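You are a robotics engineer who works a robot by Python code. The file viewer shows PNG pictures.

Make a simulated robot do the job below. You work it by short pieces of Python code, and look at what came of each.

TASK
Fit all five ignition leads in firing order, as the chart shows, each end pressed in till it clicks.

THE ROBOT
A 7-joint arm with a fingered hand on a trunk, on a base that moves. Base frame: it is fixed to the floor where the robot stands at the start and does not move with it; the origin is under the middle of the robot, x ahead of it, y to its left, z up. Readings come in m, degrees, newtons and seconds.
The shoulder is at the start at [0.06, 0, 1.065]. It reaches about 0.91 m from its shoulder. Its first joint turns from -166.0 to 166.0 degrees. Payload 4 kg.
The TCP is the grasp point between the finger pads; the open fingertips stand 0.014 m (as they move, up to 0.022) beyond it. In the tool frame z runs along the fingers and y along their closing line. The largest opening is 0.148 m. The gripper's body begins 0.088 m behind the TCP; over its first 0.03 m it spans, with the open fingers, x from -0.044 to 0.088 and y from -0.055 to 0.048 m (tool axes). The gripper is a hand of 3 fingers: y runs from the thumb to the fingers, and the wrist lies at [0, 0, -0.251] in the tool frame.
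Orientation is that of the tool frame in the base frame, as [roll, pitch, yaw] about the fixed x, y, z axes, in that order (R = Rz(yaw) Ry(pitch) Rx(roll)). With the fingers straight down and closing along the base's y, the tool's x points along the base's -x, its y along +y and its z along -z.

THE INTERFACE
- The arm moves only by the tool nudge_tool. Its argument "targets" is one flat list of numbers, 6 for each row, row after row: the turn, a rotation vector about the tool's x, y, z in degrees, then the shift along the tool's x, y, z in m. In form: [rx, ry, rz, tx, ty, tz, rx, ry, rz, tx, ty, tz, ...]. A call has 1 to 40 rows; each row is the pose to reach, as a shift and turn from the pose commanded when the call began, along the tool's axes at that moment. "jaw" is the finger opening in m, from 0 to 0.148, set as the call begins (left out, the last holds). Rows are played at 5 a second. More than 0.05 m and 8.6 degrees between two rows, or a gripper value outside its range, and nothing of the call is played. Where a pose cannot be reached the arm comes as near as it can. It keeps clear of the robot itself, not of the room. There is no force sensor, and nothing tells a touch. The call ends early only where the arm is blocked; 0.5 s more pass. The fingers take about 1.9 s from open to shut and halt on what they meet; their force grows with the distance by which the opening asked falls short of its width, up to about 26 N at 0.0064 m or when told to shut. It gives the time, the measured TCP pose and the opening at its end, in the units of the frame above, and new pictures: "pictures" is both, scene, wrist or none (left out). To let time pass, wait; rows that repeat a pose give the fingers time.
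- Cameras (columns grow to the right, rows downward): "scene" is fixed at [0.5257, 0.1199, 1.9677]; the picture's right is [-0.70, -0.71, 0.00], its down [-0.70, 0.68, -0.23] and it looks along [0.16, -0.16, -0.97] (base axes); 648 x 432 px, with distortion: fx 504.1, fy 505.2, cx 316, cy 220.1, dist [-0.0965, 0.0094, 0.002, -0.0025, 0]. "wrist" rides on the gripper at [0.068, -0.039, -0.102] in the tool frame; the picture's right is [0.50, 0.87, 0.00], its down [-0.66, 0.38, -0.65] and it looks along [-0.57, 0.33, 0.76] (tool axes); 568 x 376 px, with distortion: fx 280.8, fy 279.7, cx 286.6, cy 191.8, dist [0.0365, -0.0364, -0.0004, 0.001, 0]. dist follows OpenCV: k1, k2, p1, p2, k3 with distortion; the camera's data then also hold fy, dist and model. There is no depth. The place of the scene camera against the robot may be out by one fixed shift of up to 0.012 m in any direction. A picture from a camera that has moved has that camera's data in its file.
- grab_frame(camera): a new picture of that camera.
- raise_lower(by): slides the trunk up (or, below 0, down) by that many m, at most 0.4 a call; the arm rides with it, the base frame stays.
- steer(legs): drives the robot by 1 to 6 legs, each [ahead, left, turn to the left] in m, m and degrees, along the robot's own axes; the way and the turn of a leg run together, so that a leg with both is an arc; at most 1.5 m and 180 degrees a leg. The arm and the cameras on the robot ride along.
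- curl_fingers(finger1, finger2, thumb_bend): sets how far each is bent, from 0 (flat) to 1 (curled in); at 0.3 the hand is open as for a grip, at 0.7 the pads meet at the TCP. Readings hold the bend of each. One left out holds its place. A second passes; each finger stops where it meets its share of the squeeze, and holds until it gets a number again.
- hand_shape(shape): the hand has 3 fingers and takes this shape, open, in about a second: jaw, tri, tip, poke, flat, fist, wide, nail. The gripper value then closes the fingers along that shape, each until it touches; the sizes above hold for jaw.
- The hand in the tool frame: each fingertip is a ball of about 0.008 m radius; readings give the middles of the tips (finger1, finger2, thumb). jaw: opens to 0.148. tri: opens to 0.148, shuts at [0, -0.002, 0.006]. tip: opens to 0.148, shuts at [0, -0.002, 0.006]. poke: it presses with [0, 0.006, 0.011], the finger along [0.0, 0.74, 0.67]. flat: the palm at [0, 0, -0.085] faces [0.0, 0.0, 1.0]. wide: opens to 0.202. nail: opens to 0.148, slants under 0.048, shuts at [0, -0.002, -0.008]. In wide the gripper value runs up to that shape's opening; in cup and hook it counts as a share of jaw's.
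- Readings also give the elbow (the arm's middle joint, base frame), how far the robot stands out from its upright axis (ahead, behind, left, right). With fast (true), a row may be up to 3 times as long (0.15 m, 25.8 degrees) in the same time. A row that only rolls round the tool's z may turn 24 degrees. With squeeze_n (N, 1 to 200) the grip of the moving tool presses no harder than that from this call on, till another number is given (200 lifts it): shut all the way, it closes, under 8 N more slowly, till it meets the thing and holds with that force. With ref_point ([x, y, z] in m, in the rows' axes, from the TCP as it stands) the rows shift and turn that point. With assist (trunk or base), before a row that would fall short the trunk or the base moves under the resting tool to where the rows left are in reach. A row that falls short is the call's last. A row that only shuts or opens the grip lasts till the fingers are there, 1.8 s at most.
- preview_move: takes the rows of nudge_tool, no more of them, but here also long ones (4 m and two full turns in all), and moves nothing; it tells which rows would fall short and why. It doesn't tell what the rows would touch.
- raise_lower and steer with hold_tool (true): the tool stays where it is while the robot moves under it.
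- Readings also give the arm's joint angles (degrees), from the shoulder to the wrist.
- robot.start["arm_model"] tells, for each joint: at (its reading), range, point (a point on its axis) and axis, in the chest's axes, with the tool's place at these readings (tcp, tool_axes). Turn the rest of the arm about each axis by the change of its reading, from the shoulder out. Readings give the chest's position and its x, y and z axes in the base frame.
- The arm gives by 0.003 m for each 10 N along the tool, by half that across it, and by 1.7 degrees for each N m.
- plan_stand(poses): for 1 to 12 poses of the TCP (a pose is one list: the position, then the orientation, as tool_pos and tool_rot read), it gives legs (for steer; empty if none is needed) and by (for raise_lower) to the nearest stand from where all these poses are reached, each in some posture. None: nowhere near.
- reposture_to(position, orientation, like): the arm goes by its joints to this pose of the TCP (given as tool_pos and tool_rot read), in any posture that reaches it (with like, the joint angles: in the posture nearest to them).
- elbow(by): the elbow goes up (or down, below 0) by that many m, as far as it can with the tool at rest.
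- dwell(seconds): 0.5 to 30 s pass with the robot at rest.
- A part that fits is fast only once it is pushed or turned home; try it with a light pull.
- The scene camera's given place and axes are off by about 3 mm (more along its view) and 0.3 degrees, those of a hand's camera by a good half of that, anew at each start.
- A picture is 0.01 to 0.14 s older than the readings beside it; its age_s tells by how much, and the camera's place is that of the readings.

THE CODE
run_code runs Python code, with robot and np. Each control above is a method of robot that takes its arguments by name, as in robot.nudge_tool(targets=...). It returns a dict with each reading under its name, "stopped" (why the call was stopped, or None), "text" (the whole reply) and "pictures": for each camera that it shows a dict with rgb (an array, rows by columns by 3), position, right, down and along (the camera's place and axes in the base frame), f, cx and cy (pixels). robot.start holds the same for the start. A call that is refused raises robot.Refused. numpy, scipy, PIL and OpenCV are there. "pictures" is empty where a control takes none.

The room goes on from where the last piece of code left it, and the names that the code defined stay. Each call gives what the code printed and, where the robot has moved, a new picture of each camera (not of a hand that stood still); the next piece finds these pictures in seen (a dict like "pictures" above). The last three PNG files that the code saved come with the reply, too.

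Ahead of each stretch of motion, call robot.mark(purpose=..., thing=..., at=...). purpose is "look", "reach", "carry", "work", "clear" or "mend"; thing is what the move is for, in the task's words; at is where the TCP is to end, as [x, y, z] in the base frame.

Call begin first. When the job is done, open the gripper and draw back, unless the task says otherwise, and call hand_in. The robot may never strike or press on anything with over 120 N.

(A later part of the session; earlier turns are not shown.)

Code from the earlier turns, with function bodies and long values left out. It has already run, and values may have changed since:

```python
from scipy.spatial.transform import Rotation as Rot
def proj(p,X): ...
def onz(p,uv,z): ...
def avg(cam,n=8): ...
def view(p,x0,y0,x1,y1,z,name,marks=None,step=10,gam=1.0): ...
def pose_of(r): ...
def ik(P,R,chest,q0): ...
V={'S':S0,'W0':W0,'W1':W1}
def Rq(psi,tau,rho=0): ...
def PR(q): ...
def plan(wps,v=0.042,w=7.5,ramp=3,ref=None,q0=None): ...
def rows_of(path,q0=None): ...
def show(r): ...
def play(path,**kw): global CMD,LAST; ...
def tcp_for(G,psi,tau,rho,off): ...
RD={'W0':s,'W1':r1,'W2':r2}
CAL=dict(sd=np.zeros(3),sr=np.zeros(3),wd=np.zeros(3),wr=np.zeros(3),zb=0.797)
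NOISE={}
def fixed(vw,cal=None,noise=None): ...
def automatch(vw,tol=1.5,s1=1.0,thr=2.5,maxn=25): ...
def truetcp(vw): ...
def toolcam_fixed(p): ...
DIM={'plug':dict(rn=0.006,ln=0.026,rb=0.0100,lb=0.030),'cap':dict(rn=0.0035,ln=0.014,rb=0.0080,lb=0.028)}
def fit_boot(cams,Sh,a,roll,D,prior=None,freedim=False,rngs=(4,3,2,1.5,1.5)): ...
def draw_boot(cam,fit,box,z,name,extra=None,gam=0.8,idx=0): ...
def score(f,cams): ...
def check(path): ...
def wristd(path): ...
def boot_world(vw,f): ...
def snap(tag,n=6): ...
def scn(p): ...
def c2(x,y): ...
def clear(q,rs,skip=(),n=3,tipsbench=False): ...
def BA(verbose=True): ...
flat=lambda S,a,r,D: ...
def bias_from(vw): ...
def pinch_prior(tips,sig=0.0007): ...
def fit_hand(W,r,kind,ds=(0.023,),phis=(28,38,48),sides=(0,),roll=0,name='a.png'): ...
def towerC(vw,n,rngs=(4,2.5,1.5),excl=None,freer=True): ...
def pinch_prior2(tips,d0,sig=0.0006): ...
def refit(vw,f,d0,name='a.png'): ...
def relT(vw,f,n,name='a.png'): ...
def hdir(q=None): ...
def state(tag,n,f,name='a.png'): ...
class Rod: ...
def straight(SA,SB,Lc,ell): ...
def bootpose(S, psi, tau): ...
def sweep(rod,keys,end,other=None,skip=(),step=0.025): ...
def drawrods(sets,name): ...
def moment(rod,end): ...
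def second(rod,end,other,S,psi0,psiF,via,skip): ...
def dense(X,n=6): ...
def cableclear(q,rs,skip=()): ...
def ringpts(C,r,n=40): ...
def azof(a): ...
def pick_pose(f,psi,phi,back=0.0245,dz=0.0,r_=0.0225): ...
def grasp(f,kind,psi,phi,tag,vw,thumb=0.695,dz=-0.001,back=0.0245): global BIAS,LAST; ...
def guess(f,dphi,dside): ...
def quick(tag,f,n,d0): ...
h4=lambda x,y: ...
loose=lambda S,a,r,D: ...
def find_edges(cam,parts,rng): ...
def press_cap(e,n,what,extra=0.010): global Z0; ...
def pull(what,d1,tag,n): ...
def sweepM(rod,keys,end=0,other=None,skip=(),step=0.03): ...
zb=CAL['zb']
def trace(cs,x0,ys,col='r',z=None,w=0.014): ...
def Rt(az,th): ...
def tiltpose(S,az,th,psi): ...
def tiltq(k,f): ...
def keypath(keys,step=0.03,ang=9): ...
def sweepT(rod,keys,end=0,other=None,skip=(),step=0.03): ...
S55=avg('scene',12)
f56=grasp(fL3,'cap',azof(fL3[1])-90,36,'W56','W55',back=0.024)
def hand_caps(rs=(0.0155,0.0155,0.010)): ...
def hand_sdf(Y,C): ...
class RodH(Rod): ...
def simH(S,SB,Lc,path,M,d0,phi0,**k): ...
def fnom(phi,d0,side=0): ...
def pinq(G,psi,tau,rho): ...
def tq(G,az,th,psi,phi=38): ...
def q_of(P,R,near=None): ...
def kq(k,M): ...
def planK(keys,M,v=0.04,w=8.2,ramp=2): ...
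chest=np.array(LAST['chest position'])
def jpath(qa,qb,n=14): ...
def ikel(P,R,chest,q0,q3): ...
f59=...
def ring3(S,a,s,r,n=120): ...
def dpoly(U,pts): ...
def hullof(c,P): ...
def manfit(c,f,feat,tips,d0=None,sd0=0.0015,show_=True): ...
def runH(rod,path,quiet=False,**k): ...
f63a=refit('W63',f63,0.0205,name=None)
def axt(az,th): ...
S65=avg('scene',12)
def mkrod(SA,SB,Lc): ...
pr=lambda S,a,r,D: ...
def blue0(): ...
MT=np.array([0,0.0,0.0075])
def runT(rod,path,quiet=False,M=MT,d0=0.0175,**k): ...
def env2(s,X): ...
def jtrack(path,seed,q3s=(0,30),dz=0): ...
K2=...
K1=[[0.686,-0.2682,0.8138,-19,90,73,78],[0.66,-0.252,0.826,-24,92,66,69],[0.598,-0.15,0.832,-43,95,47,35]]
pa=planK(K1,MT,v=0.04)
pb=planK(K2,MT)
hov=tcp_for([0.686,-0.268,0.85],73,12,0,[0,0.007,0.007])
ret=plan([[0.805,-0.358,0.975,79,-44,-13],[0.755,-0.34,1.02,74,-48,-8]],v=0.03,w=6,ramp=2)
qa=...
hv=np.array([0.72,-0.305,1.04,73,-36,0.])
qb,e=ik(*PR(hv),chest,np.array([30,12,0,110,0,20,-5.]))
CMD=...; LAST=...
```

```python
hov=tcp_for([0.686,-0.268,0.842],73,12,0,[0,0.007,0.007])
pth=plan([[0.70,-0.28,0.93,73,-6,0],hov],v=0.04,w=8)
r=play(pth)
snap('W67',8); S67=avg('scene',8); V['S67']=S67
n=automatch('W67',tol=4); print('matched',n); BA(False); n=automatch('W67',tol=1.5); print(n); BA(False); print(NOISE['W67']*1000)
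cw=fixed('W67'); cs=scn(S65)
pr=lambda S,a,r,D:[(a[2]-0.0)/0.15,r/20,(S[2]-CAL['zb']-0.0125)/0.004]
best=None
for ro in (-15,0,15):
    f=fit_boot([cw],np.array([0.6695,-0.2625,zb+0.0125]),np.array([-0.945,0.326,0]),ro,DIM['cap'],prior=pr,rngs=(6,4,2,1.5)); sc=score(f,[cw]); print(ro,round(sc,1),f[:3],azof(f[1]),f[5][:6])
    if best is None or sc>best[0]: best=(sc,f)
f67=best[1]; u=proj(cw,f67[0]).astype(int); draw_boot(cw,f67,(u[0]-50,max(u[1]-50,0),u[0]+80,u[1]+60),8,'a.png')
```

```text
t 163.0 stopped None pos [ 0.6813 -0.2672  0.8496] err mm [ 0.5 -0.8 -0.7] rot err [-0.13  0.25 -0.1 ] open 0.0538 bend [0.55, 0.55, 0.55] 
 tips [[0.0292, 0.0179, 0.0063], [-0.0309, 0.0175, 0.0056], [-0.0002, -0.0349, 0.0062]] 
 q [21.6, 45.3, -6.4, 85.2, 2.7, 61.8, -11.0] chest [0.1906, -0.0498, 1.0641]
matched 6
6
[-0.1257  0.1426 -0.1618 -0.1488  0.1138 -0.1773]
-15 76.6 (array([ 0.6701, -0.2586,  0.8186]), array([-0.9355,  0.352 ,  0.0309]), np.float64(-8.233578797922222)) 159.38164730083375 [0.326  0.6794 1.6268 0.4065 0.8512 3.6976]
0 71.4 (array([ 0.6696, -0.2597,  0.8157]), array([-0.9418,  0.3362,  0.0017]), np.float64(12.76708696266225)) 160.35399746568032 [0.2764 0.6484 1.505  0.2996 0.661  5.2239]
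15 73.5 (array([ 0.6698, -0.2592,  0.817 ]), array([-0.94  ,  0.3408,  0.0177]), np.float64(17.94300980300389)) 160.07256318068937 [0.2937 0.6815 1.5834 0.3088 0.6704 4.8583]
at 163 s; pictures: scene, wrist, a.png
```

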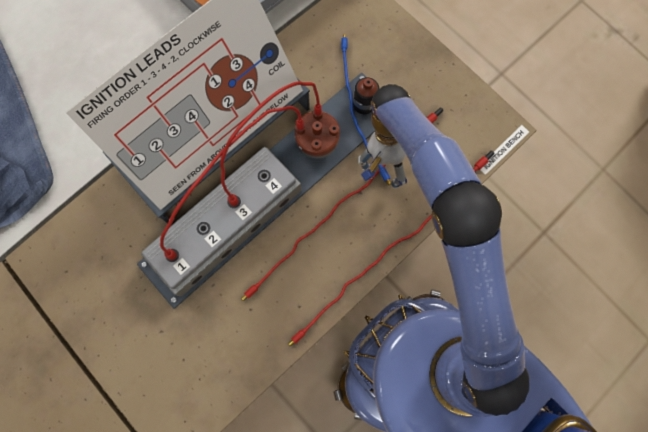

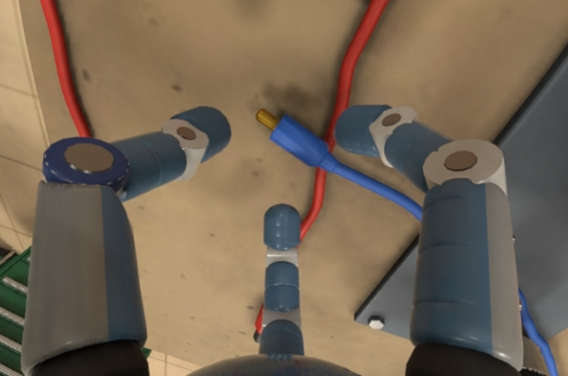

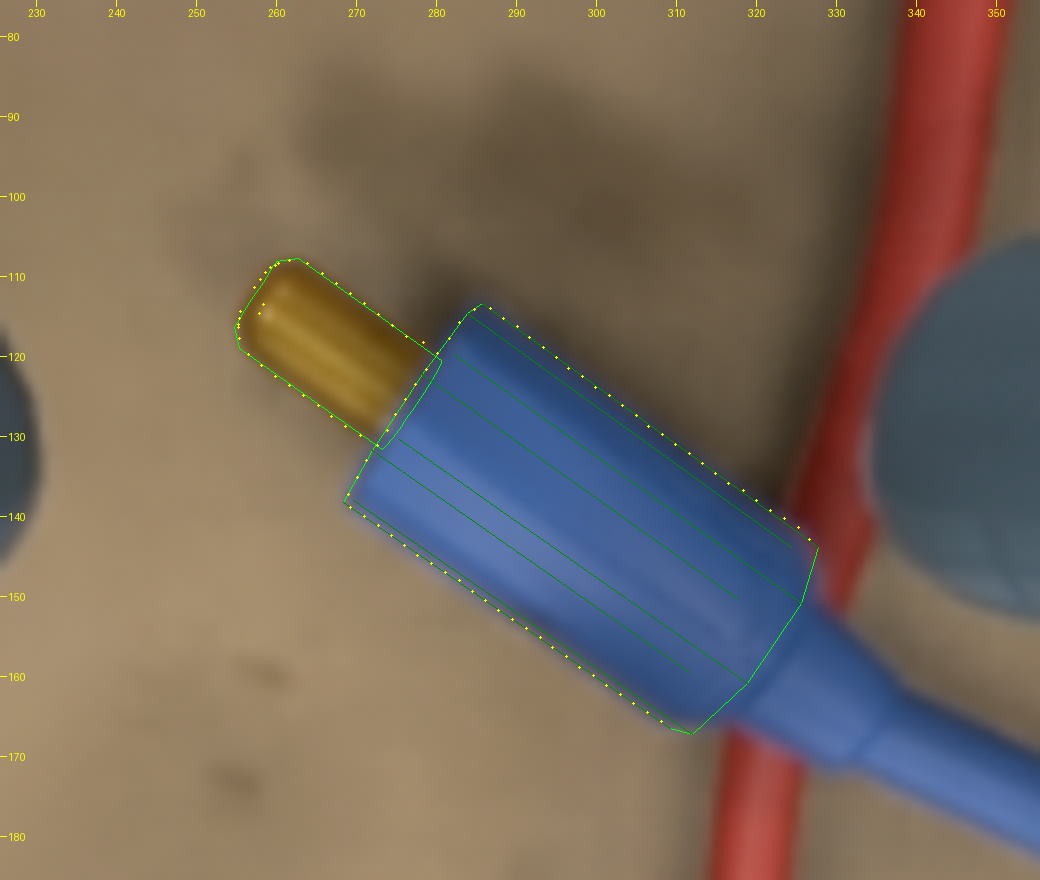

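```python
BIAS=bias_from('W67'); print(BIAS)
Sx=np.array([0.6697,-0.2598,0.8153]); ax_=np.array([-0.9415,0.337,0])
G=Sx-ax_*0.018; G[2]=zb+0.0110
MP=np.array([0,0.0068,0.0081])
g=tcp_for(G-BIAS,81,12,0,MP); up=g.copy(); up[2]+=0.014
LAST=robot.curl_fingers(finger1=0.628,finger2=0.628); show(LAST)
r=play(plan([up,g],v=0.014,w=5,ramp=2))
snap('W68',3); view(V['W68'],225,85,365,205,7,'b.png')
LAST=robot.curl_fingers(finger1=0.7,finger2=0.7); show(LAST)
snap('W69',3); f69=fit_hand(V['W69'],LAST,'cap',ds=(0.018,),phis=(74,82),sides=(0,8,-8),name='a.png')
```

```text
[ 0.0001 -0.0005 -0.0004]
t 163.8 stopped None pos [ 0.6813 -0.2675  0.8498] err mm [ 0.5 -1.1 -0.5] rot err [-0.07  0.12 -0.1 ] open 0.0349 bend [0.62, 0.62, 0.55] 
 tips [[0.0192, 0.012, 0.0054], [-0.02, 0.0125, 0.0051], [-0.0002, -0.0349, 0.0062]] 
 q [21.6, 45.2, -6.4, 85.3, 2.7, 61.7, -11.0] chest [0.1905, -0.05, 1.0641]
t 165.0 stopped None pos [ 0.6827 -0.2655  0.8221] err mm [ 1.1 -0.9  0.1] rot err [-0.08  0.11 -0.2 ] open 0.0349 bend [0.62, 0.62, 0.55] 
 tips [[0.0187, 0.011, 0.0054], [-0.02, 0.0125, 0.0051], [-0.0002, -0.0349, 0.0062]] 
 q [21.6, 47.9, -5.1, 85.9, 0.4, 58.1, -16.4] chest [0.1907, -0.05, 1.0641]
t 166.1 stopped None pos [ 0.6827 -0.2653  0.8225] err mm [ 1.1 -0.7  0.5] rot err [-0.08  0.11 -0.2 ] open 0.0252 bend [0.66, 0.64, 0.56] 
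 tips [[0.0116, 0.0039, 0.0086], [-0.0138, 0.0062, 0.0116], [-0.0002, -0.0349, 0.0062]] 
 q [21.6, 47.8, -5.1, 86.0, 0.4, 58.0, -16.4] chest [0.1905, -0.0499, 1.0641]
score 59.4 shoulder [ 0.0012 -0.0148  0.0168] axis [ 0.1212 -0.9753  0.1849] phi 79.3 side 7.0 roll 11.2 pinch->shoulder 20.9 off [-0.2  0.5  2.8] sd [0.5  0.14 0.89 0.36 0.65]
at 166 s; pictures: scene, wrist, b.png, a.png
```

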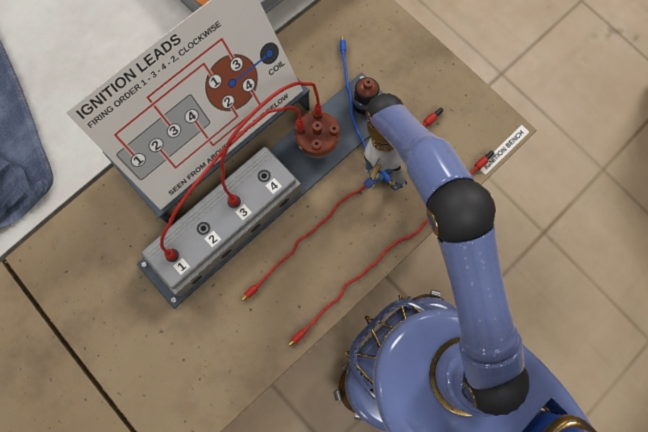

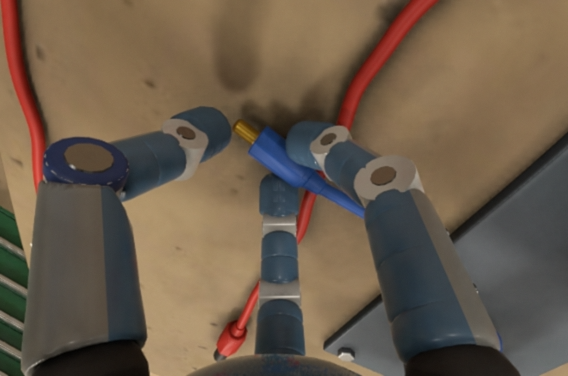

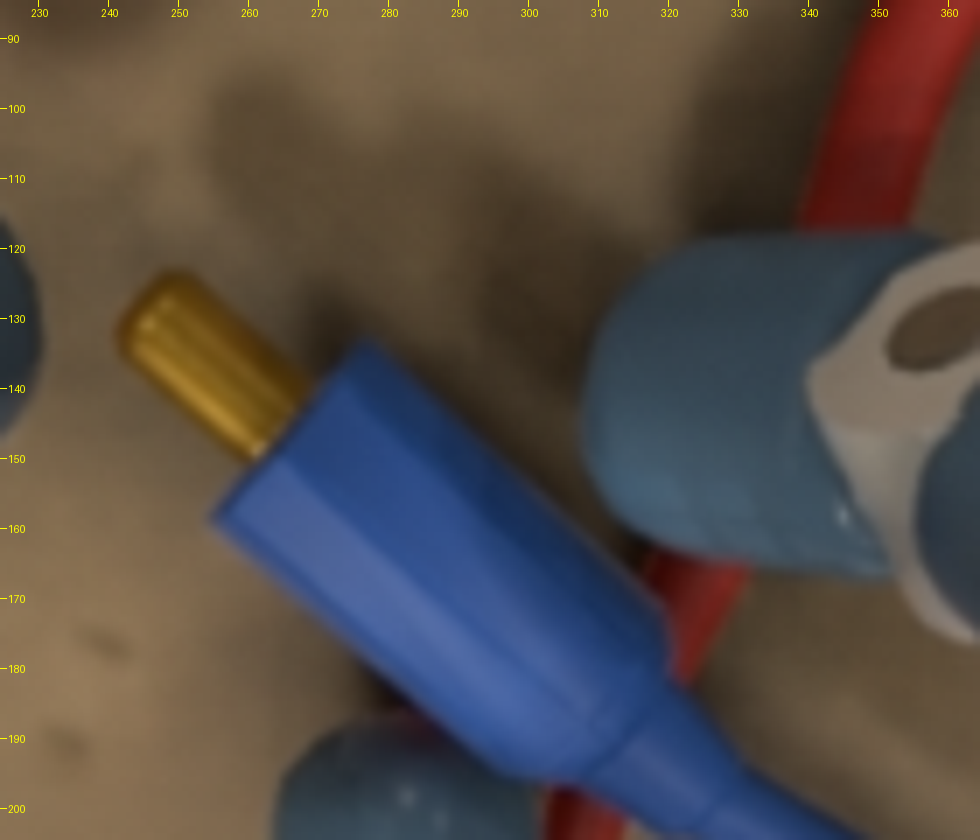

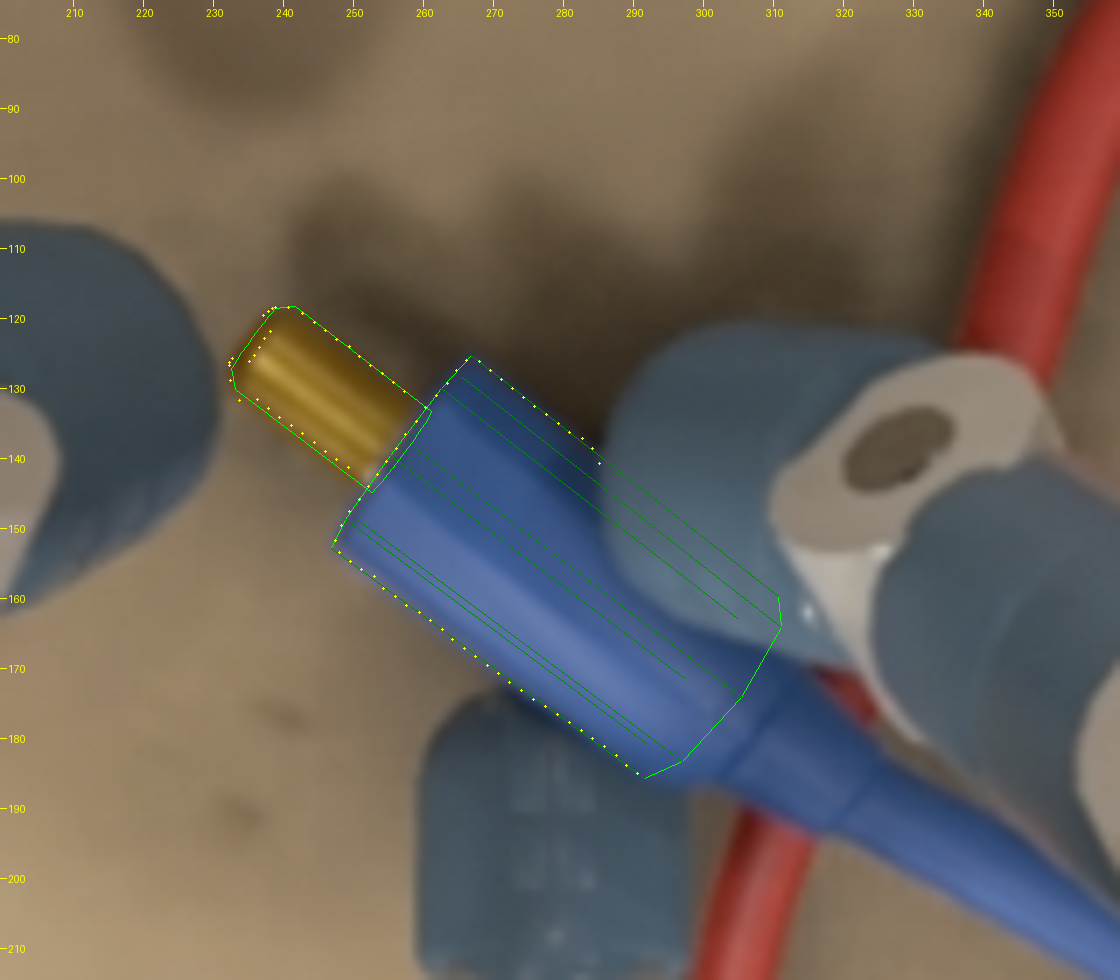

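```python
snap('W70',8)
for vw in ('W68','W70'):
    cw=fixed(vw); P=truetcp(vw); R=pose_of(RD[vw])[1]
    S_,a_=(Sx,ax_) if vw=='W68' else (P+R@f69[0],R@f69[1])
    for ro in (-15,0,15):
        f=fit_boot([cw],S_,a_,ro,DIM['cap'],rngs=(6,4,2,1.5)); print(vw,ro,round(score(f,[cw]),1),f[0],f[1],round(f[2]),'h',round((f[0][2]-zb)*1000,1),np.round(f[5][:3],1))
    print('tips',np.round(P+np.array(RD[vw]['fingertips'])@R.T,4))
for vw,ff in (('W59',f59),('W56',f56),('W63',f63a)):
    c=toolcam_fixed(V[vw]); f=fit_boot([c],ff[0],ff[1],ff[2],DIM['cap'],rngs=(3,2,1.5)); print(vw,np.round((f[0]-ff[0])*1000,1),np.round(f[5][:3],1))
view(V['W70'],220,95,350,215,8,'a.png')
```

```text
W68 -15 80.5 [ 0.6695 -0.2602  0.8143] [-0.948   0.3102 -0.0705] -43 h 13.0 [0.1 0.5 0.9]
W68 0 80.9 [ 0.6695 -0.2604  0.8141] [-0.949   0.3044 -0.0819] 0 h 12.8 [0.2 0.5 0.9]
W68 15 81.4 [ 0.6695 -0.2603  0.8142] [-0.9485  0.3079 -0.0748] 1 h 12.9 [0.1 0.5 0.9]
tips [[ 0.6945 -0.2493  0.8146]
 [ 0.6898 -0.2877  0.8146]
 [ 0.647  -0.2607  0.8234]]
W70 -15 63.5 [ 0.6641 -0.2618  0.809 ] [-0.9659  0.2588 -0.011 ] -33 h 7.8 [0.3 0.7 1.3]
W70 0 57.0 [ 0.6643 -0.2623  0.8082] [-0.9585  0.2836  0.0272] 7 h 7.0 [0.2 0.5 0.9]
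W70 15 54.2 [ 0.6643 -0.2627  0.8076] [-0.9539  0.2975  0.0386] 12 h 6.4 [0.2 0.5 1.1]
tips [[ 0.6858 -0.2548  0.8133]
 [ 0.6833 -0.2801  0.81  ]
 [ 0.6469 -0.2604  0.8238]]
W59 [ 0.4 -0.1 -0.8] [1.  0.4 2. ]
W56 [ 0.4 -0.2 -0.2] [1.  0.4 2.1]
W63 [-0.3  0.1  0.6] [0.9 0.4 1.6]
at 166 s; pictures: a.png
```

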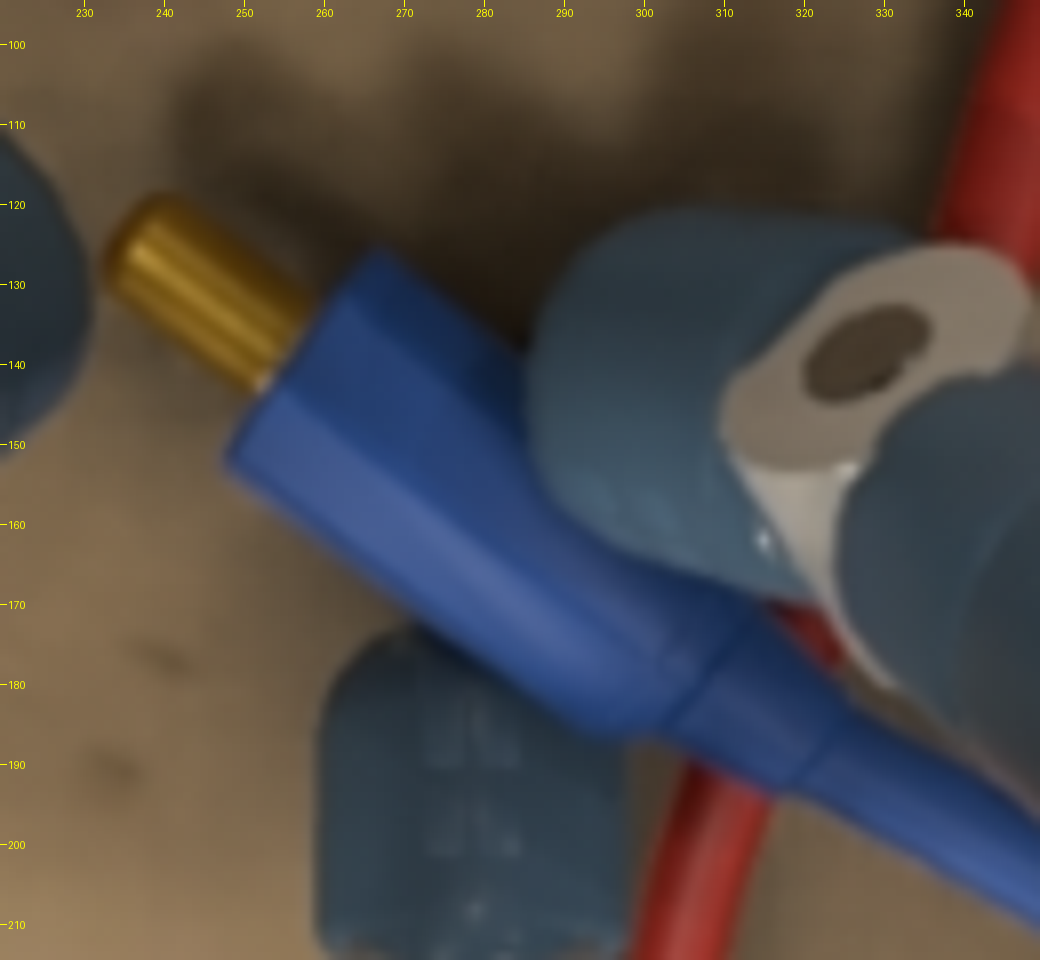

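```python
LD=trace(scn(S55),0.5435,np.arange(-0.14,-0.30,-0.01)); print(LD[:,:2].round(4).tolist())
yc=-0.205; xc=np.interp(yc,LD[::-1,1],LD[::-1,0]); azb=163; ab=np.array([np.cos(np.radians(azb)),np.sin(np.radians(azb)),0])
Gd=np.array([xc,yc,zb+0.0172])-ab*(0.021-0.004)
t=np.array(LAST['fingertips']); MP=(t[0]+t[1])/2; G=PR(CMD)[0]+PR(CMD)[1]@MP; print(G,Gd,MP)
W=[tcp_for(G+ab*0.012+[0,0,0.010],78,19,0,MP),tcp_for(Gd-ab*0.03+[0,0,0.006],74,48,0,MP),tcp_for(Gd+[0,0,0.003],azb-90,57,0,MP),tcp_for(Gd,azb-90,57,0,MP)]
pth=plan(W,v=0.03,w=8.2,ramp=2,ref=MP); rs_=(0.0155,0.0155,0.035)
print(sorted([clear(q,rs_,n=1)[0] for q in pth])[:3],[clear(q,rs_,skip=('bench',),n=1)[0] for q in pth[-5:]],sorted([cableclear(q,rs_)[0] for q in pth])[:2],wristd(pth))
low=tcp_for(Gd-[0,0,0.0095],azb-90,57,0,MP)
K2=[[*(Gd-[0,0,0.003]),azb-180,90,azb-90,33],[0.565,-0.12,0.845,-38,98,58,30]]+K2[2:]
pb=planK(K2,MT); print(len(pb))
print(robot.preview_move(targets=rows_of(np.r_[pth,[low],pb[:6],pb[7::2]]))['text'])
```

```text
[[0.5533, -0.14], [0.5526, -0.15], [0.5507, -0.16], [0.5484, -0.17], [0.5457, -0.18], [0.5414, -0.19], [0.5374, -0.2], [0.5349, -0.21], [0.5325, -0.22], [0.5317, -0.23], [0.5328, -0.24], [0.5339, -0.25], [0.5342, -0.26], [0.534, -0.27], [0.5341, -0.28], [0.5353, -0.29]]
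[ 0.6843 -0.2662  0.811 ] [ 0.5524 -0.21    0.8184] [-0.0011  0.005   0.0101]
[(16.9, 'bench', 'f12'), (22.5, 'bench', 'th0'), (25.0, 'bench', 'f12')] [(73.3, 'dist', 'palm'), (78.4, 't4', 'neck'), (68.4, 't4', 'wrist'), (48.6, 't4', 'wrist'), (39.0, 't4', 'wrist')] [(69.4, 'C', 'wrist'), (70.0, 'C', 'wrist')] [0.541 0.557 0.563 0.563 0.562 0.563 0.564]
33
every row is in reach
fingertips at the last pose, as now bent (base frame): [[0.827, -0.206, 1.001], [0.827, -0.232, 1.004], [0.794, -0.218, 0.978]]
at 166 s; pictures: scene, wrist
```

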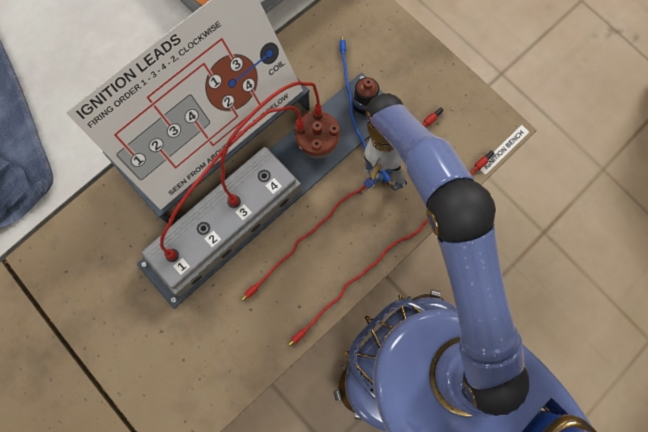

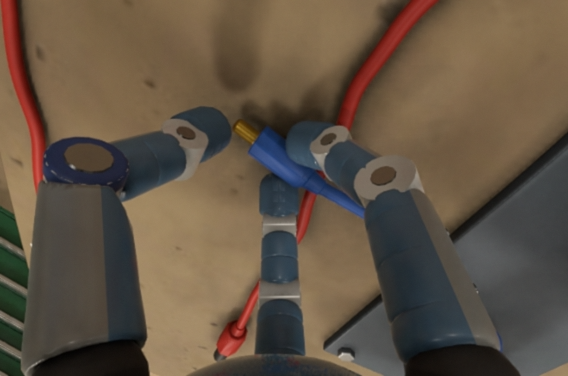

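```python
W=[tcp_for(G+ab*0.010+[0,0,0.012],78,19,0,MP),tcp_for(Gd-ab*0.03+[0,0,0.008],74,48,0,MP),tcp_for(Gd-ab*0.002+[0,0,0.004],azb-90,57,0,MP)]
pth=np.r_[plan(W,v=0.03,w=8.2,ramp=2,ref=MP),[tcp_for(Gd,azb-90,57,0,MP)]]
robot.mark(purpose='mend',thing='coil lead, cap end',at=list(pth[-1][:3]))
r=play(pth)
snap('W71',4); f71=fit_hand(V['W71'],LAST,'cap',ds=(0.021,),phis=(30,36,42),sides=(0,),name='a.png')
print(boot_world('W71',f71))
```

```text
t 168.1 stopped None pos [ 0.5574 -0.2106  0.8292] err mm [-0.8 -0.   1. ] rot err [-0.1   0.03  0.1 ] open 0.0262 bend [0.66, 0.66, 0.56] 
 tips [[0.0109, 0.0054, 0.0086], [-0.0115, 0.0043, 0.0108], [-0.0002, -0.0349, 0.0062]] 
 q [19.0, 63.1, -7.6, 76.4, -1.0, 97.3, -8.8] chest [0.1906, -0.0499, 1.0641]
score 53.8 shoulder [ 0.0009 -0.0083  0.024 ] axis [ 0.0827 -0.7042  0.7051] phi 45.0 side 4.7 roll -2.4 pinch->shoulder 19.5 off [-0.4  0.6  0.6] sd [0.44 0.17 0.87 0.28 0.37]
(array([ 0.5238, -0.1973,  0.8255]), array([-0.9087,  0.3629,  0.2064]))
at 168 s; pictures: scene, wrist, a.png
```

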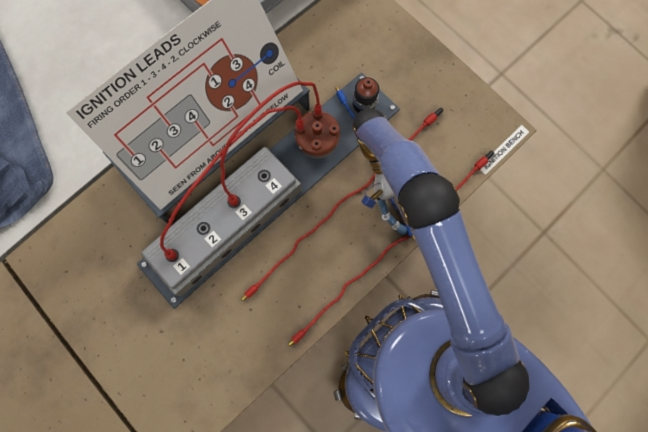

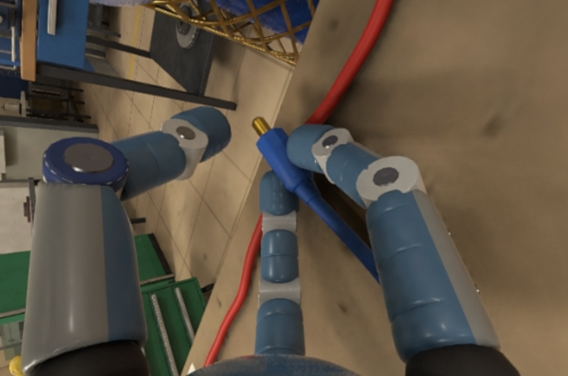

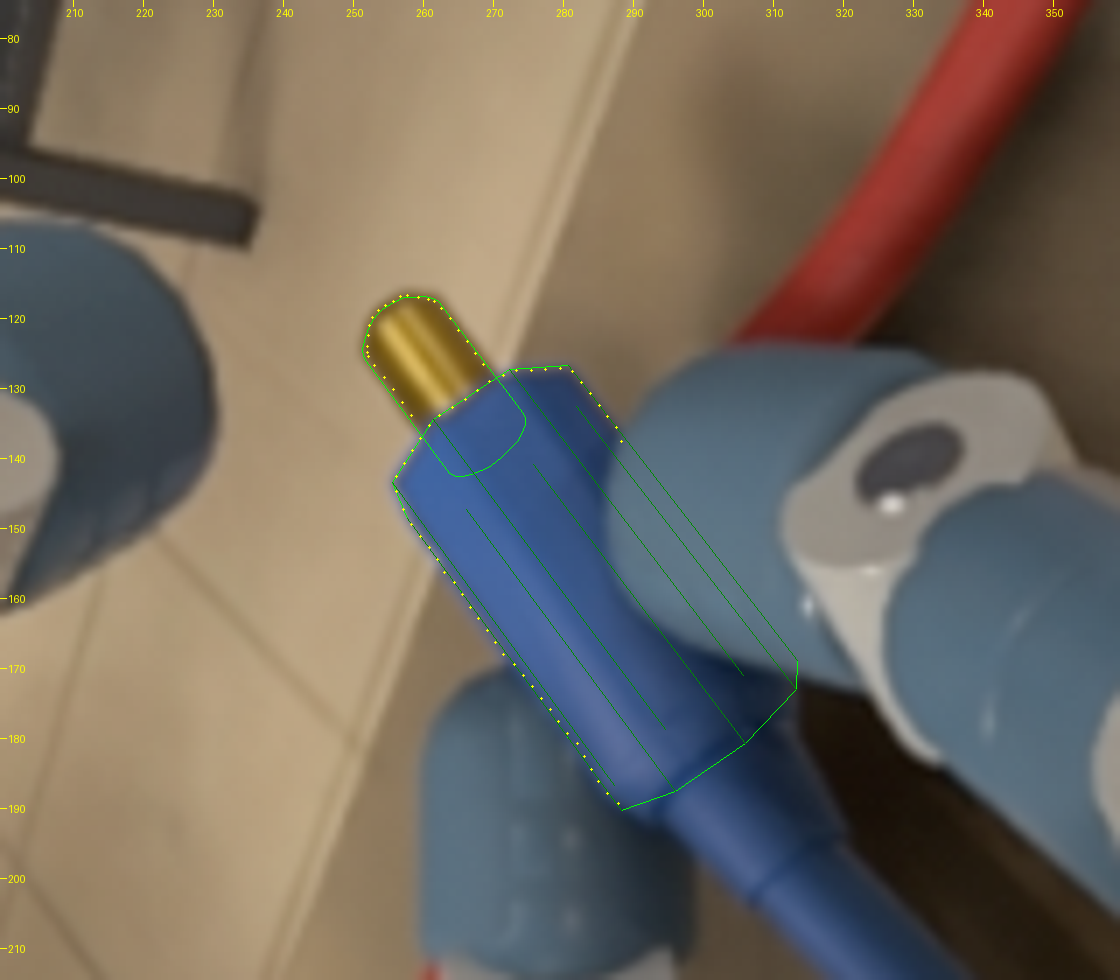

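```python
n=automatch('W71',tol=3); print(n)
cw=fixed('W71')
img=V['W71']['rgb'].astype(np.float32); red=img[...,0]-1.4*img[...,1]
for v in (40,70,95,110,120,222,235,260,290,320):
    row=red[v]; u0=np.interp(v,[40,70,120,222,260,320],[368,352,314,256,247,226]); us=np.arange(int(u0)-20,int(u0)+21); w=np.maximum(row[us]-20,0)
    if w.sum()>0: u=(us*(w>0)).sum()/(w>0).sum(); print(v,round(u,1),(w>0).sum(),np.round(onz(cw,(u,v),zb+0.0035),4))
P=truetcp('W71');R=pose_of(LAST)[1]; print('shoulder',P+R@f71[0],'tips',P+np.array(LAST['fingertips'])@R.T)
```

```text
3
40 367.0 19 [ 0.5544 -0.1456  0.8047]
70 349.5 18 [ 0.552  -0.1589  0.8047]
95 334.0 17 [ 0.5493 -0.1713  0.8047]
110 323.5 18 [ 0.5468 -0.1797  0.8047]
120 316.0 19 [ 0.5447 -0.1858  0.8047]
222 259.0 5 [ 0.5324 -0.2608  0.8047]
235 256.5 10 [ 0.5345 -0.27    0.8047]
260 249.0 11 [ 0.5364 -0.2904  0.8047]
290 242.5 10 [ 0.5411 -0.3147  0.8047]
320 227.5 10 [ 0.5382 -0.3504  0.8047]
shoulder [ 0.535  -0.2018  0.8229] tips [[ 0.5575 -0.1982  0.8198]
 [ 0.5486 -0.2189  0.8195]
 [ 0.5352 -0.203   0.8549]]
at 168 s; pictures: none, as the robot has not moved
```

```python
BIAS=bias_from('W71'); print(BIAS)
q1=CMD.copy(); q1[:3]+=ab*0.0015+[0,0,-0.0042]
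r=play([(CMD+q1)/2,q1])
Sd=np.array([0.5336,-0.2015,0]); Gn=Sd-ab*0.021
q2=tcp_for(Gn-BIAS,azb-91,55,0,[0,0.007,0.0082]); q2[2]=zb+0.0178-BIAS[2]; print(q1,q2)
r=play([q1,q1,(q1+q2)/2,q2],jaw=0.027)
snap('W72',4); cw=fixed('W72')
f72=fit_boot([cw],np.array([0.5336,-0.2015,zb+0.0147]),np.array([-0.945,0.32,0.06]),0,DIM['cap'],prior=lambda S,a,r,D:[(a[2]-0.06)/0.08,r/15,(S[2]-zb-0.0148)/0.001],rngs=(6,4,2,1.5))
P=truetcp('W72');R=pose_of(LAST)[1]; print(f72[:3],azof(f72[1]),score(f72,[cw]),'in tool',(f72[0]-P)@R,f72[1]@R)
u=proj(cw,f72[0]).astype(int); draw_boot(cw,f72,(u[0]-50,u[1]-45,u[0]+80,u[1]+75),8,'a.png')
```

```text
[-0.0001  0.0006  0.0009]
t 172.7 stopped None pos [ 0.5562 -0.2106  0.824 ] err mm [-0.6 -0.4  0. ] rot err [-0.1   0.03  0.1 ] open 0.0264 bend [0.66, 0.65, 0.56] 
 tips [[0.0109, 0.0054, 0.0086], [-0.013, 0.004, 0.0103], [-0.0002, -0.0349, 0.0062]] 
 q [19.0, 63.5, -7.6, 76.6, -0.9, 96.7, -8.8] chest [0.1906, -0.05, 1.0641]
[ 0.5568 -0.2102  0.824  73.     57.      0.    ] [ 0.5563 -0.209   0.8182 72.     55.      0.    ]
t 174.1 stopped None pos [ 0.5557 -0.2092  0.8196] err mm [-0.6 -0.2  1.4] rot err [-0.    0.32  0.2 ] open 0.0175 bend [0.65, 0.64, 0.6] 
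 tips [[0.0128, 0.0051, 0.0083], [-0.0153, 0.0035, 0.0096], [-0.0001, -0.0281, 0.0061]] 
 q [19.3, 62.9, -7.6, 77.9, -0.2, 94.5, -8.3] chest [0.1906, -0.0499, 1.0641]
(array([ 0.5327, -0.2028,  0.8157]), array([-0.9298,  0.3467,  0.1234]), np.float64(16.950784496646026)) 159.55103511012123 56.14327779168698 in tool [ 0.0001 -0.0126  0.0232] [ 0.0456 -0.6658  0.7447]
at 174 s; pictures: scene, wrist, a.png
```

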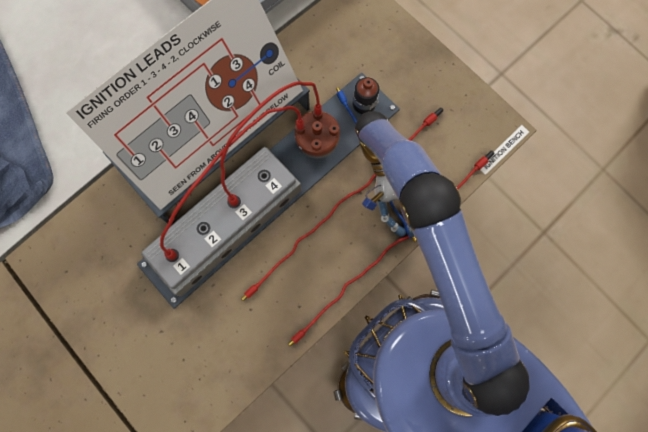

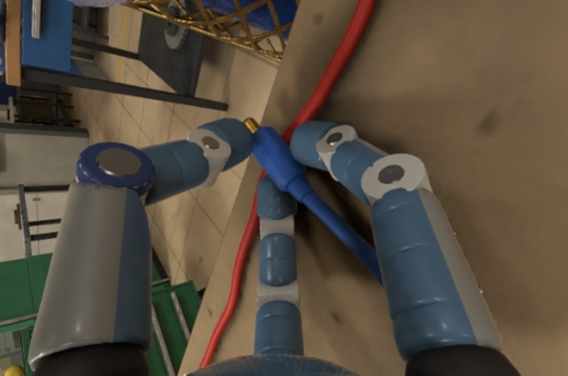

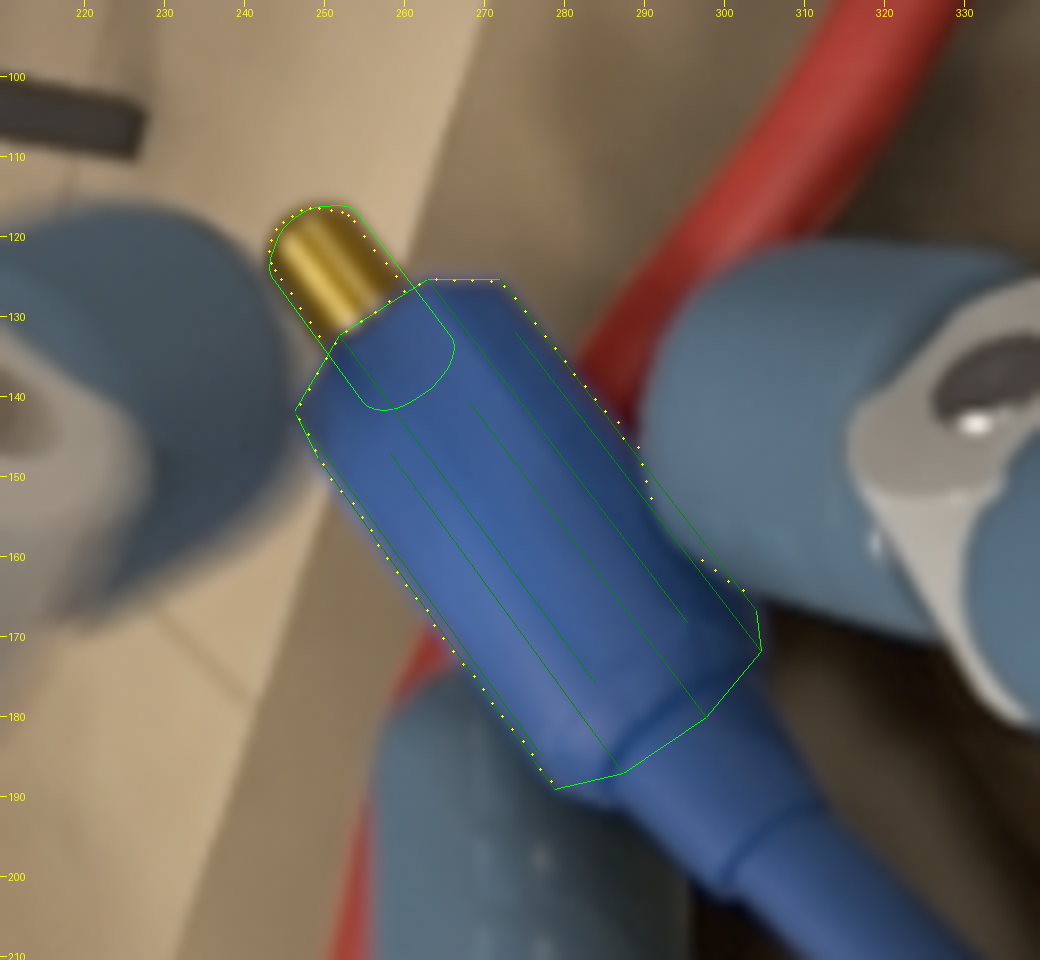

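```python
pv=robot.preview_move(targets=[0.]*6); tw=np.array(pv['fingertips at the last pose, as now bent (base frame)']); P,R=PR(CMD); print(tw,np.round((tw-P)@R*1000,1))
snap('W73',6); cw=fixed('W73'); P=truetcp('W73'); print('lag',np.round((P-CMD[:3])*1000,1))
f73=fit_boot([cw],f72[0],f72[1],0,DIM['cap'],prior=lambda S,a,r,D:[(a[2]-0.06)/0.08,r/15,(S[2]-zb-0.0148)/0.001],rngs=(6,4,2,1.5))
R=pose_of(LAST)[1]; print(f73[:3],azof(f73[1]),score(f73,[cw]),'in tool',(f73[0]-P)@R,f73[1]@R)
draw_boot(cw,f73,(215,90,365,215),7,'a.png')
```

```text
[[ 0.557 -0.196  0.808]
 [ 0.547 -0.222  0.808]
 [ 0.54  -0.204  0.833]] [[ 12.6   6.4   8.6]
 [-15.2   5.5   9.8]
 [ -0.3 -22.    5.5]]
lag [ 1.5 -1.8  0.6]
(array([ 0.5333, -0.2022,  0.8155]), array([-0.924 ,  0.364 ,  0.1174]), np.float64(-2.438609195461921)) 158.49686321224587 38.24551874898204 in tool [ 0.0008 -0.0121  0.0232] [ 0.0639 -0.6608  0.7479]
at 177 s; pictures: scene, wrist, a.png
```

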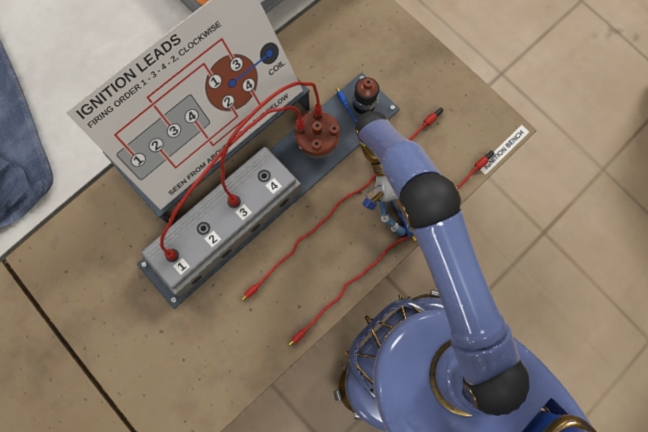

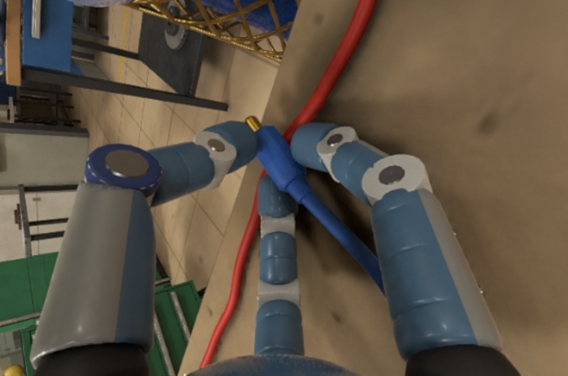

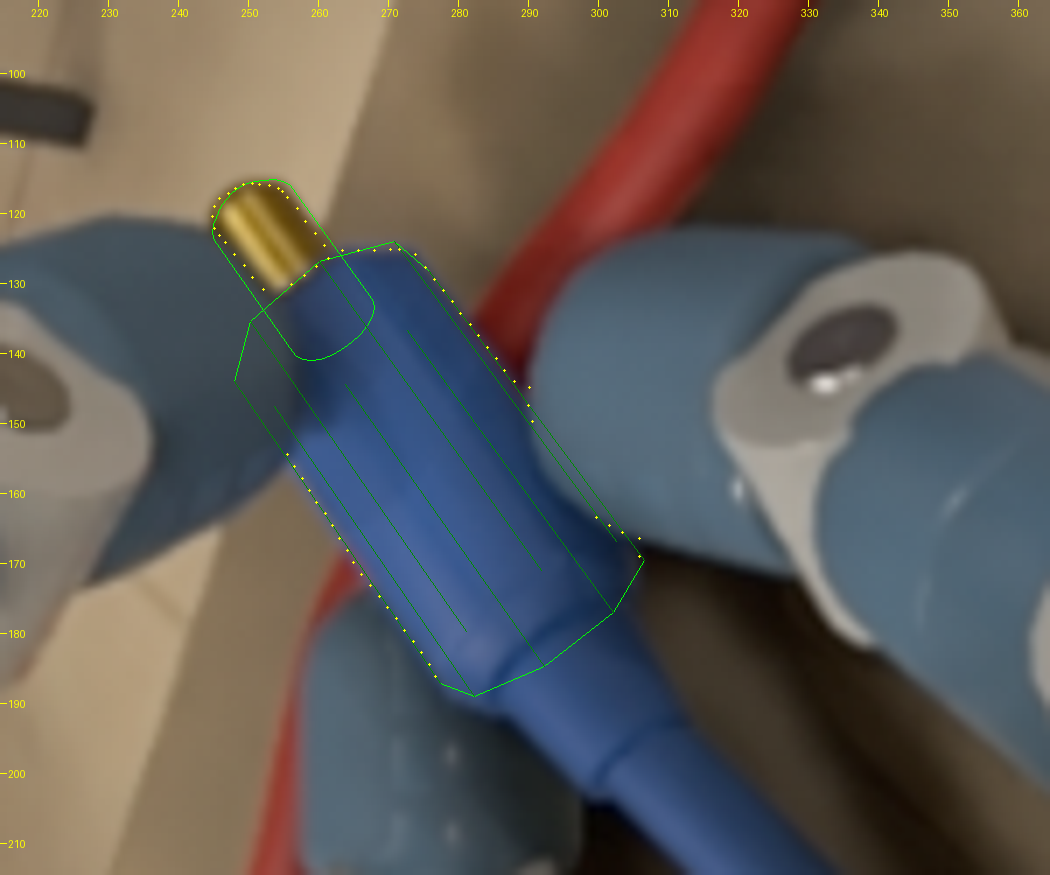

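```python
qa=CMD.copy(); ab2=np.array([-0.93,0.366,0]); sh=np.r_[ab2*0.0028+[0.0003,0.0008,0],-3,0,0]
r=play([qa+[0,0,0.0035,0,0,0]+0.2*sh,qa+[0,0,0.003,0,0,0]+sh,qa+sh+[0,0,0.0002,0,0,0]])
LAST=robot.curl_fingers(finger1=0.72,finger2=0.72,thumb_bend=0.664); show(LAST)
snap('W74',3); view(V['W74'],215,85,365,215,7,'b.png',gam=0.7)
def fitfree(vw,f,name='a.png',sig=0.0008,rngs=(5,3,2,1.5)):
    c=toolcam_fixed(V[vw]); t=np.array(RD[vw]['fingertips']); M=(t[0]+t[1])/2
    def pr(S,a,r,D):
        n=t[0]-t[1]; n/=np.linalg.norm(n); d=S-M; d=d-a*(d@a); return [(d@n-0.0002)/sig,r/25]
    f=fit_boot([c],f[0],f[1],f[2],f[3],prior=pr,rngs=rngs); S,a=f[:2]; d=S-M; o=d-a*(d@a); e=np.cross(a,[1,0,0.]); e/=np.linalg.norm(e)
    D=S-t; al=D@a; pp=np.linalg.norm(D-np.outer(al,a),axis=1)
    print('score %.0f phi %.1f side %.1f roll %.0f d0 %.1f offset %.1f'%(score(f,[c]),np.degrees(np.arctan2(-a[1],a[2])),np.degrees(np.arcsin(a[0])),f[2],d@a*1000,o@e*1000),'contacts behind shoulder',np.round(al*1000,1),'radial',np.round(pp*1000,1),'S',S,'sd',np.round(f[5][:5],2))
    if name: draw_boot(c,f,(200,75,360,215),7,name,gam=0.6)
    return f
def fnom2(phi,side,y0,d):
    a=fnom(phi,0,side)[1]; return (np.array([0,y0,0.008])+a*d,a,0,DIM['cap'])
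best=None
for ph in (22,30,38):
    f=fitfree('W74',fnom2(ph,0,0.0,0.017),name=None); sc=score(f,[toolcam_fixed(V['W74'])])
    if best is None or sc>best[0]: best=(sc,f)
f74=fitfree('W74',best[1])
```

```text
t 180.0 stopped None pos [ 0.5546 -0.2089  0.8186] err mm [ 0.6 -1.7  0.2] rot err [-0.09  0.04  0.2 ] open 0.0121 bend [0.66, 0.64, 0.63] 
 tips [[0.0128, 0.0051, 0.0083], [-0.014, 0.0054, 0.0095], [0.0001, -0.0216, 0.006]] 
 q [20.1, 62.3, -7.8, 78.8, 1.5, 94.0, -7.0] chest [0.1905, -0.0499, 1.0641]
t 180.9 stopped None pos [ 0.5547 -0.2087  0.8189] err mm [ 0.7 -1.5  0.5] rot err [-0.19  0.07  0.1 ] open 0.0091 bend [0.67, 0.64, 0.67] 
 tips [[0.0111, 0.0063, 0.0069], [-0.0139, 0.0062, 0.0086], [0.0001, -0.0159, 0.0074]] 
 q [20.1, 62.3, -7.8, 78.8, 1.5, 94.1, -7.0] chest [0.1905, -0.0499, 1.0641]
score 18 phi 22.1 side -4.0 roll 30 d0 23.4 offset -6.0 contacts behind shoulder [25.1 21.7 15.5] radial [13.6 14.  14.8] S [-0.0029 -0.008   0.0271] sd [1.93 1.22 3.51 2.31 3.02]
score 41 phi 36.2 side 5.7 roll -8 d0 21.6 offset -5.1 contacts behind shoulder [21.  22.1  8.7] radial [13.8 13.2 13. ] S [ 0.0002 -0.0106  0.0221] sd [0.44 0.15 0.87 0.31 0.38]
score 40 phi 36.2 side 5.6 roll -9 d0 21.5 offset -5.1 contacts behind shoulder [21.  22.   8.7] radial [13.8 13.3 13. ] S [ 0.0003 -0.0106  0.0221] sd [0.47 0.15 0.9  0.32 0.37]
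score 40 phi 36.5 side 5.7 roll -10 d0 21.4 offset -5.1 contacts behind shoulder [20.8 21.9  8.4] radial [13.7 13.4 12.9] S [ 0.0004 -0.0106  0.0218] sd [0.48 0.15 0.92 0.32 0.37]
at 181 s; pictures: scene, wrist, b.png, a.png
```

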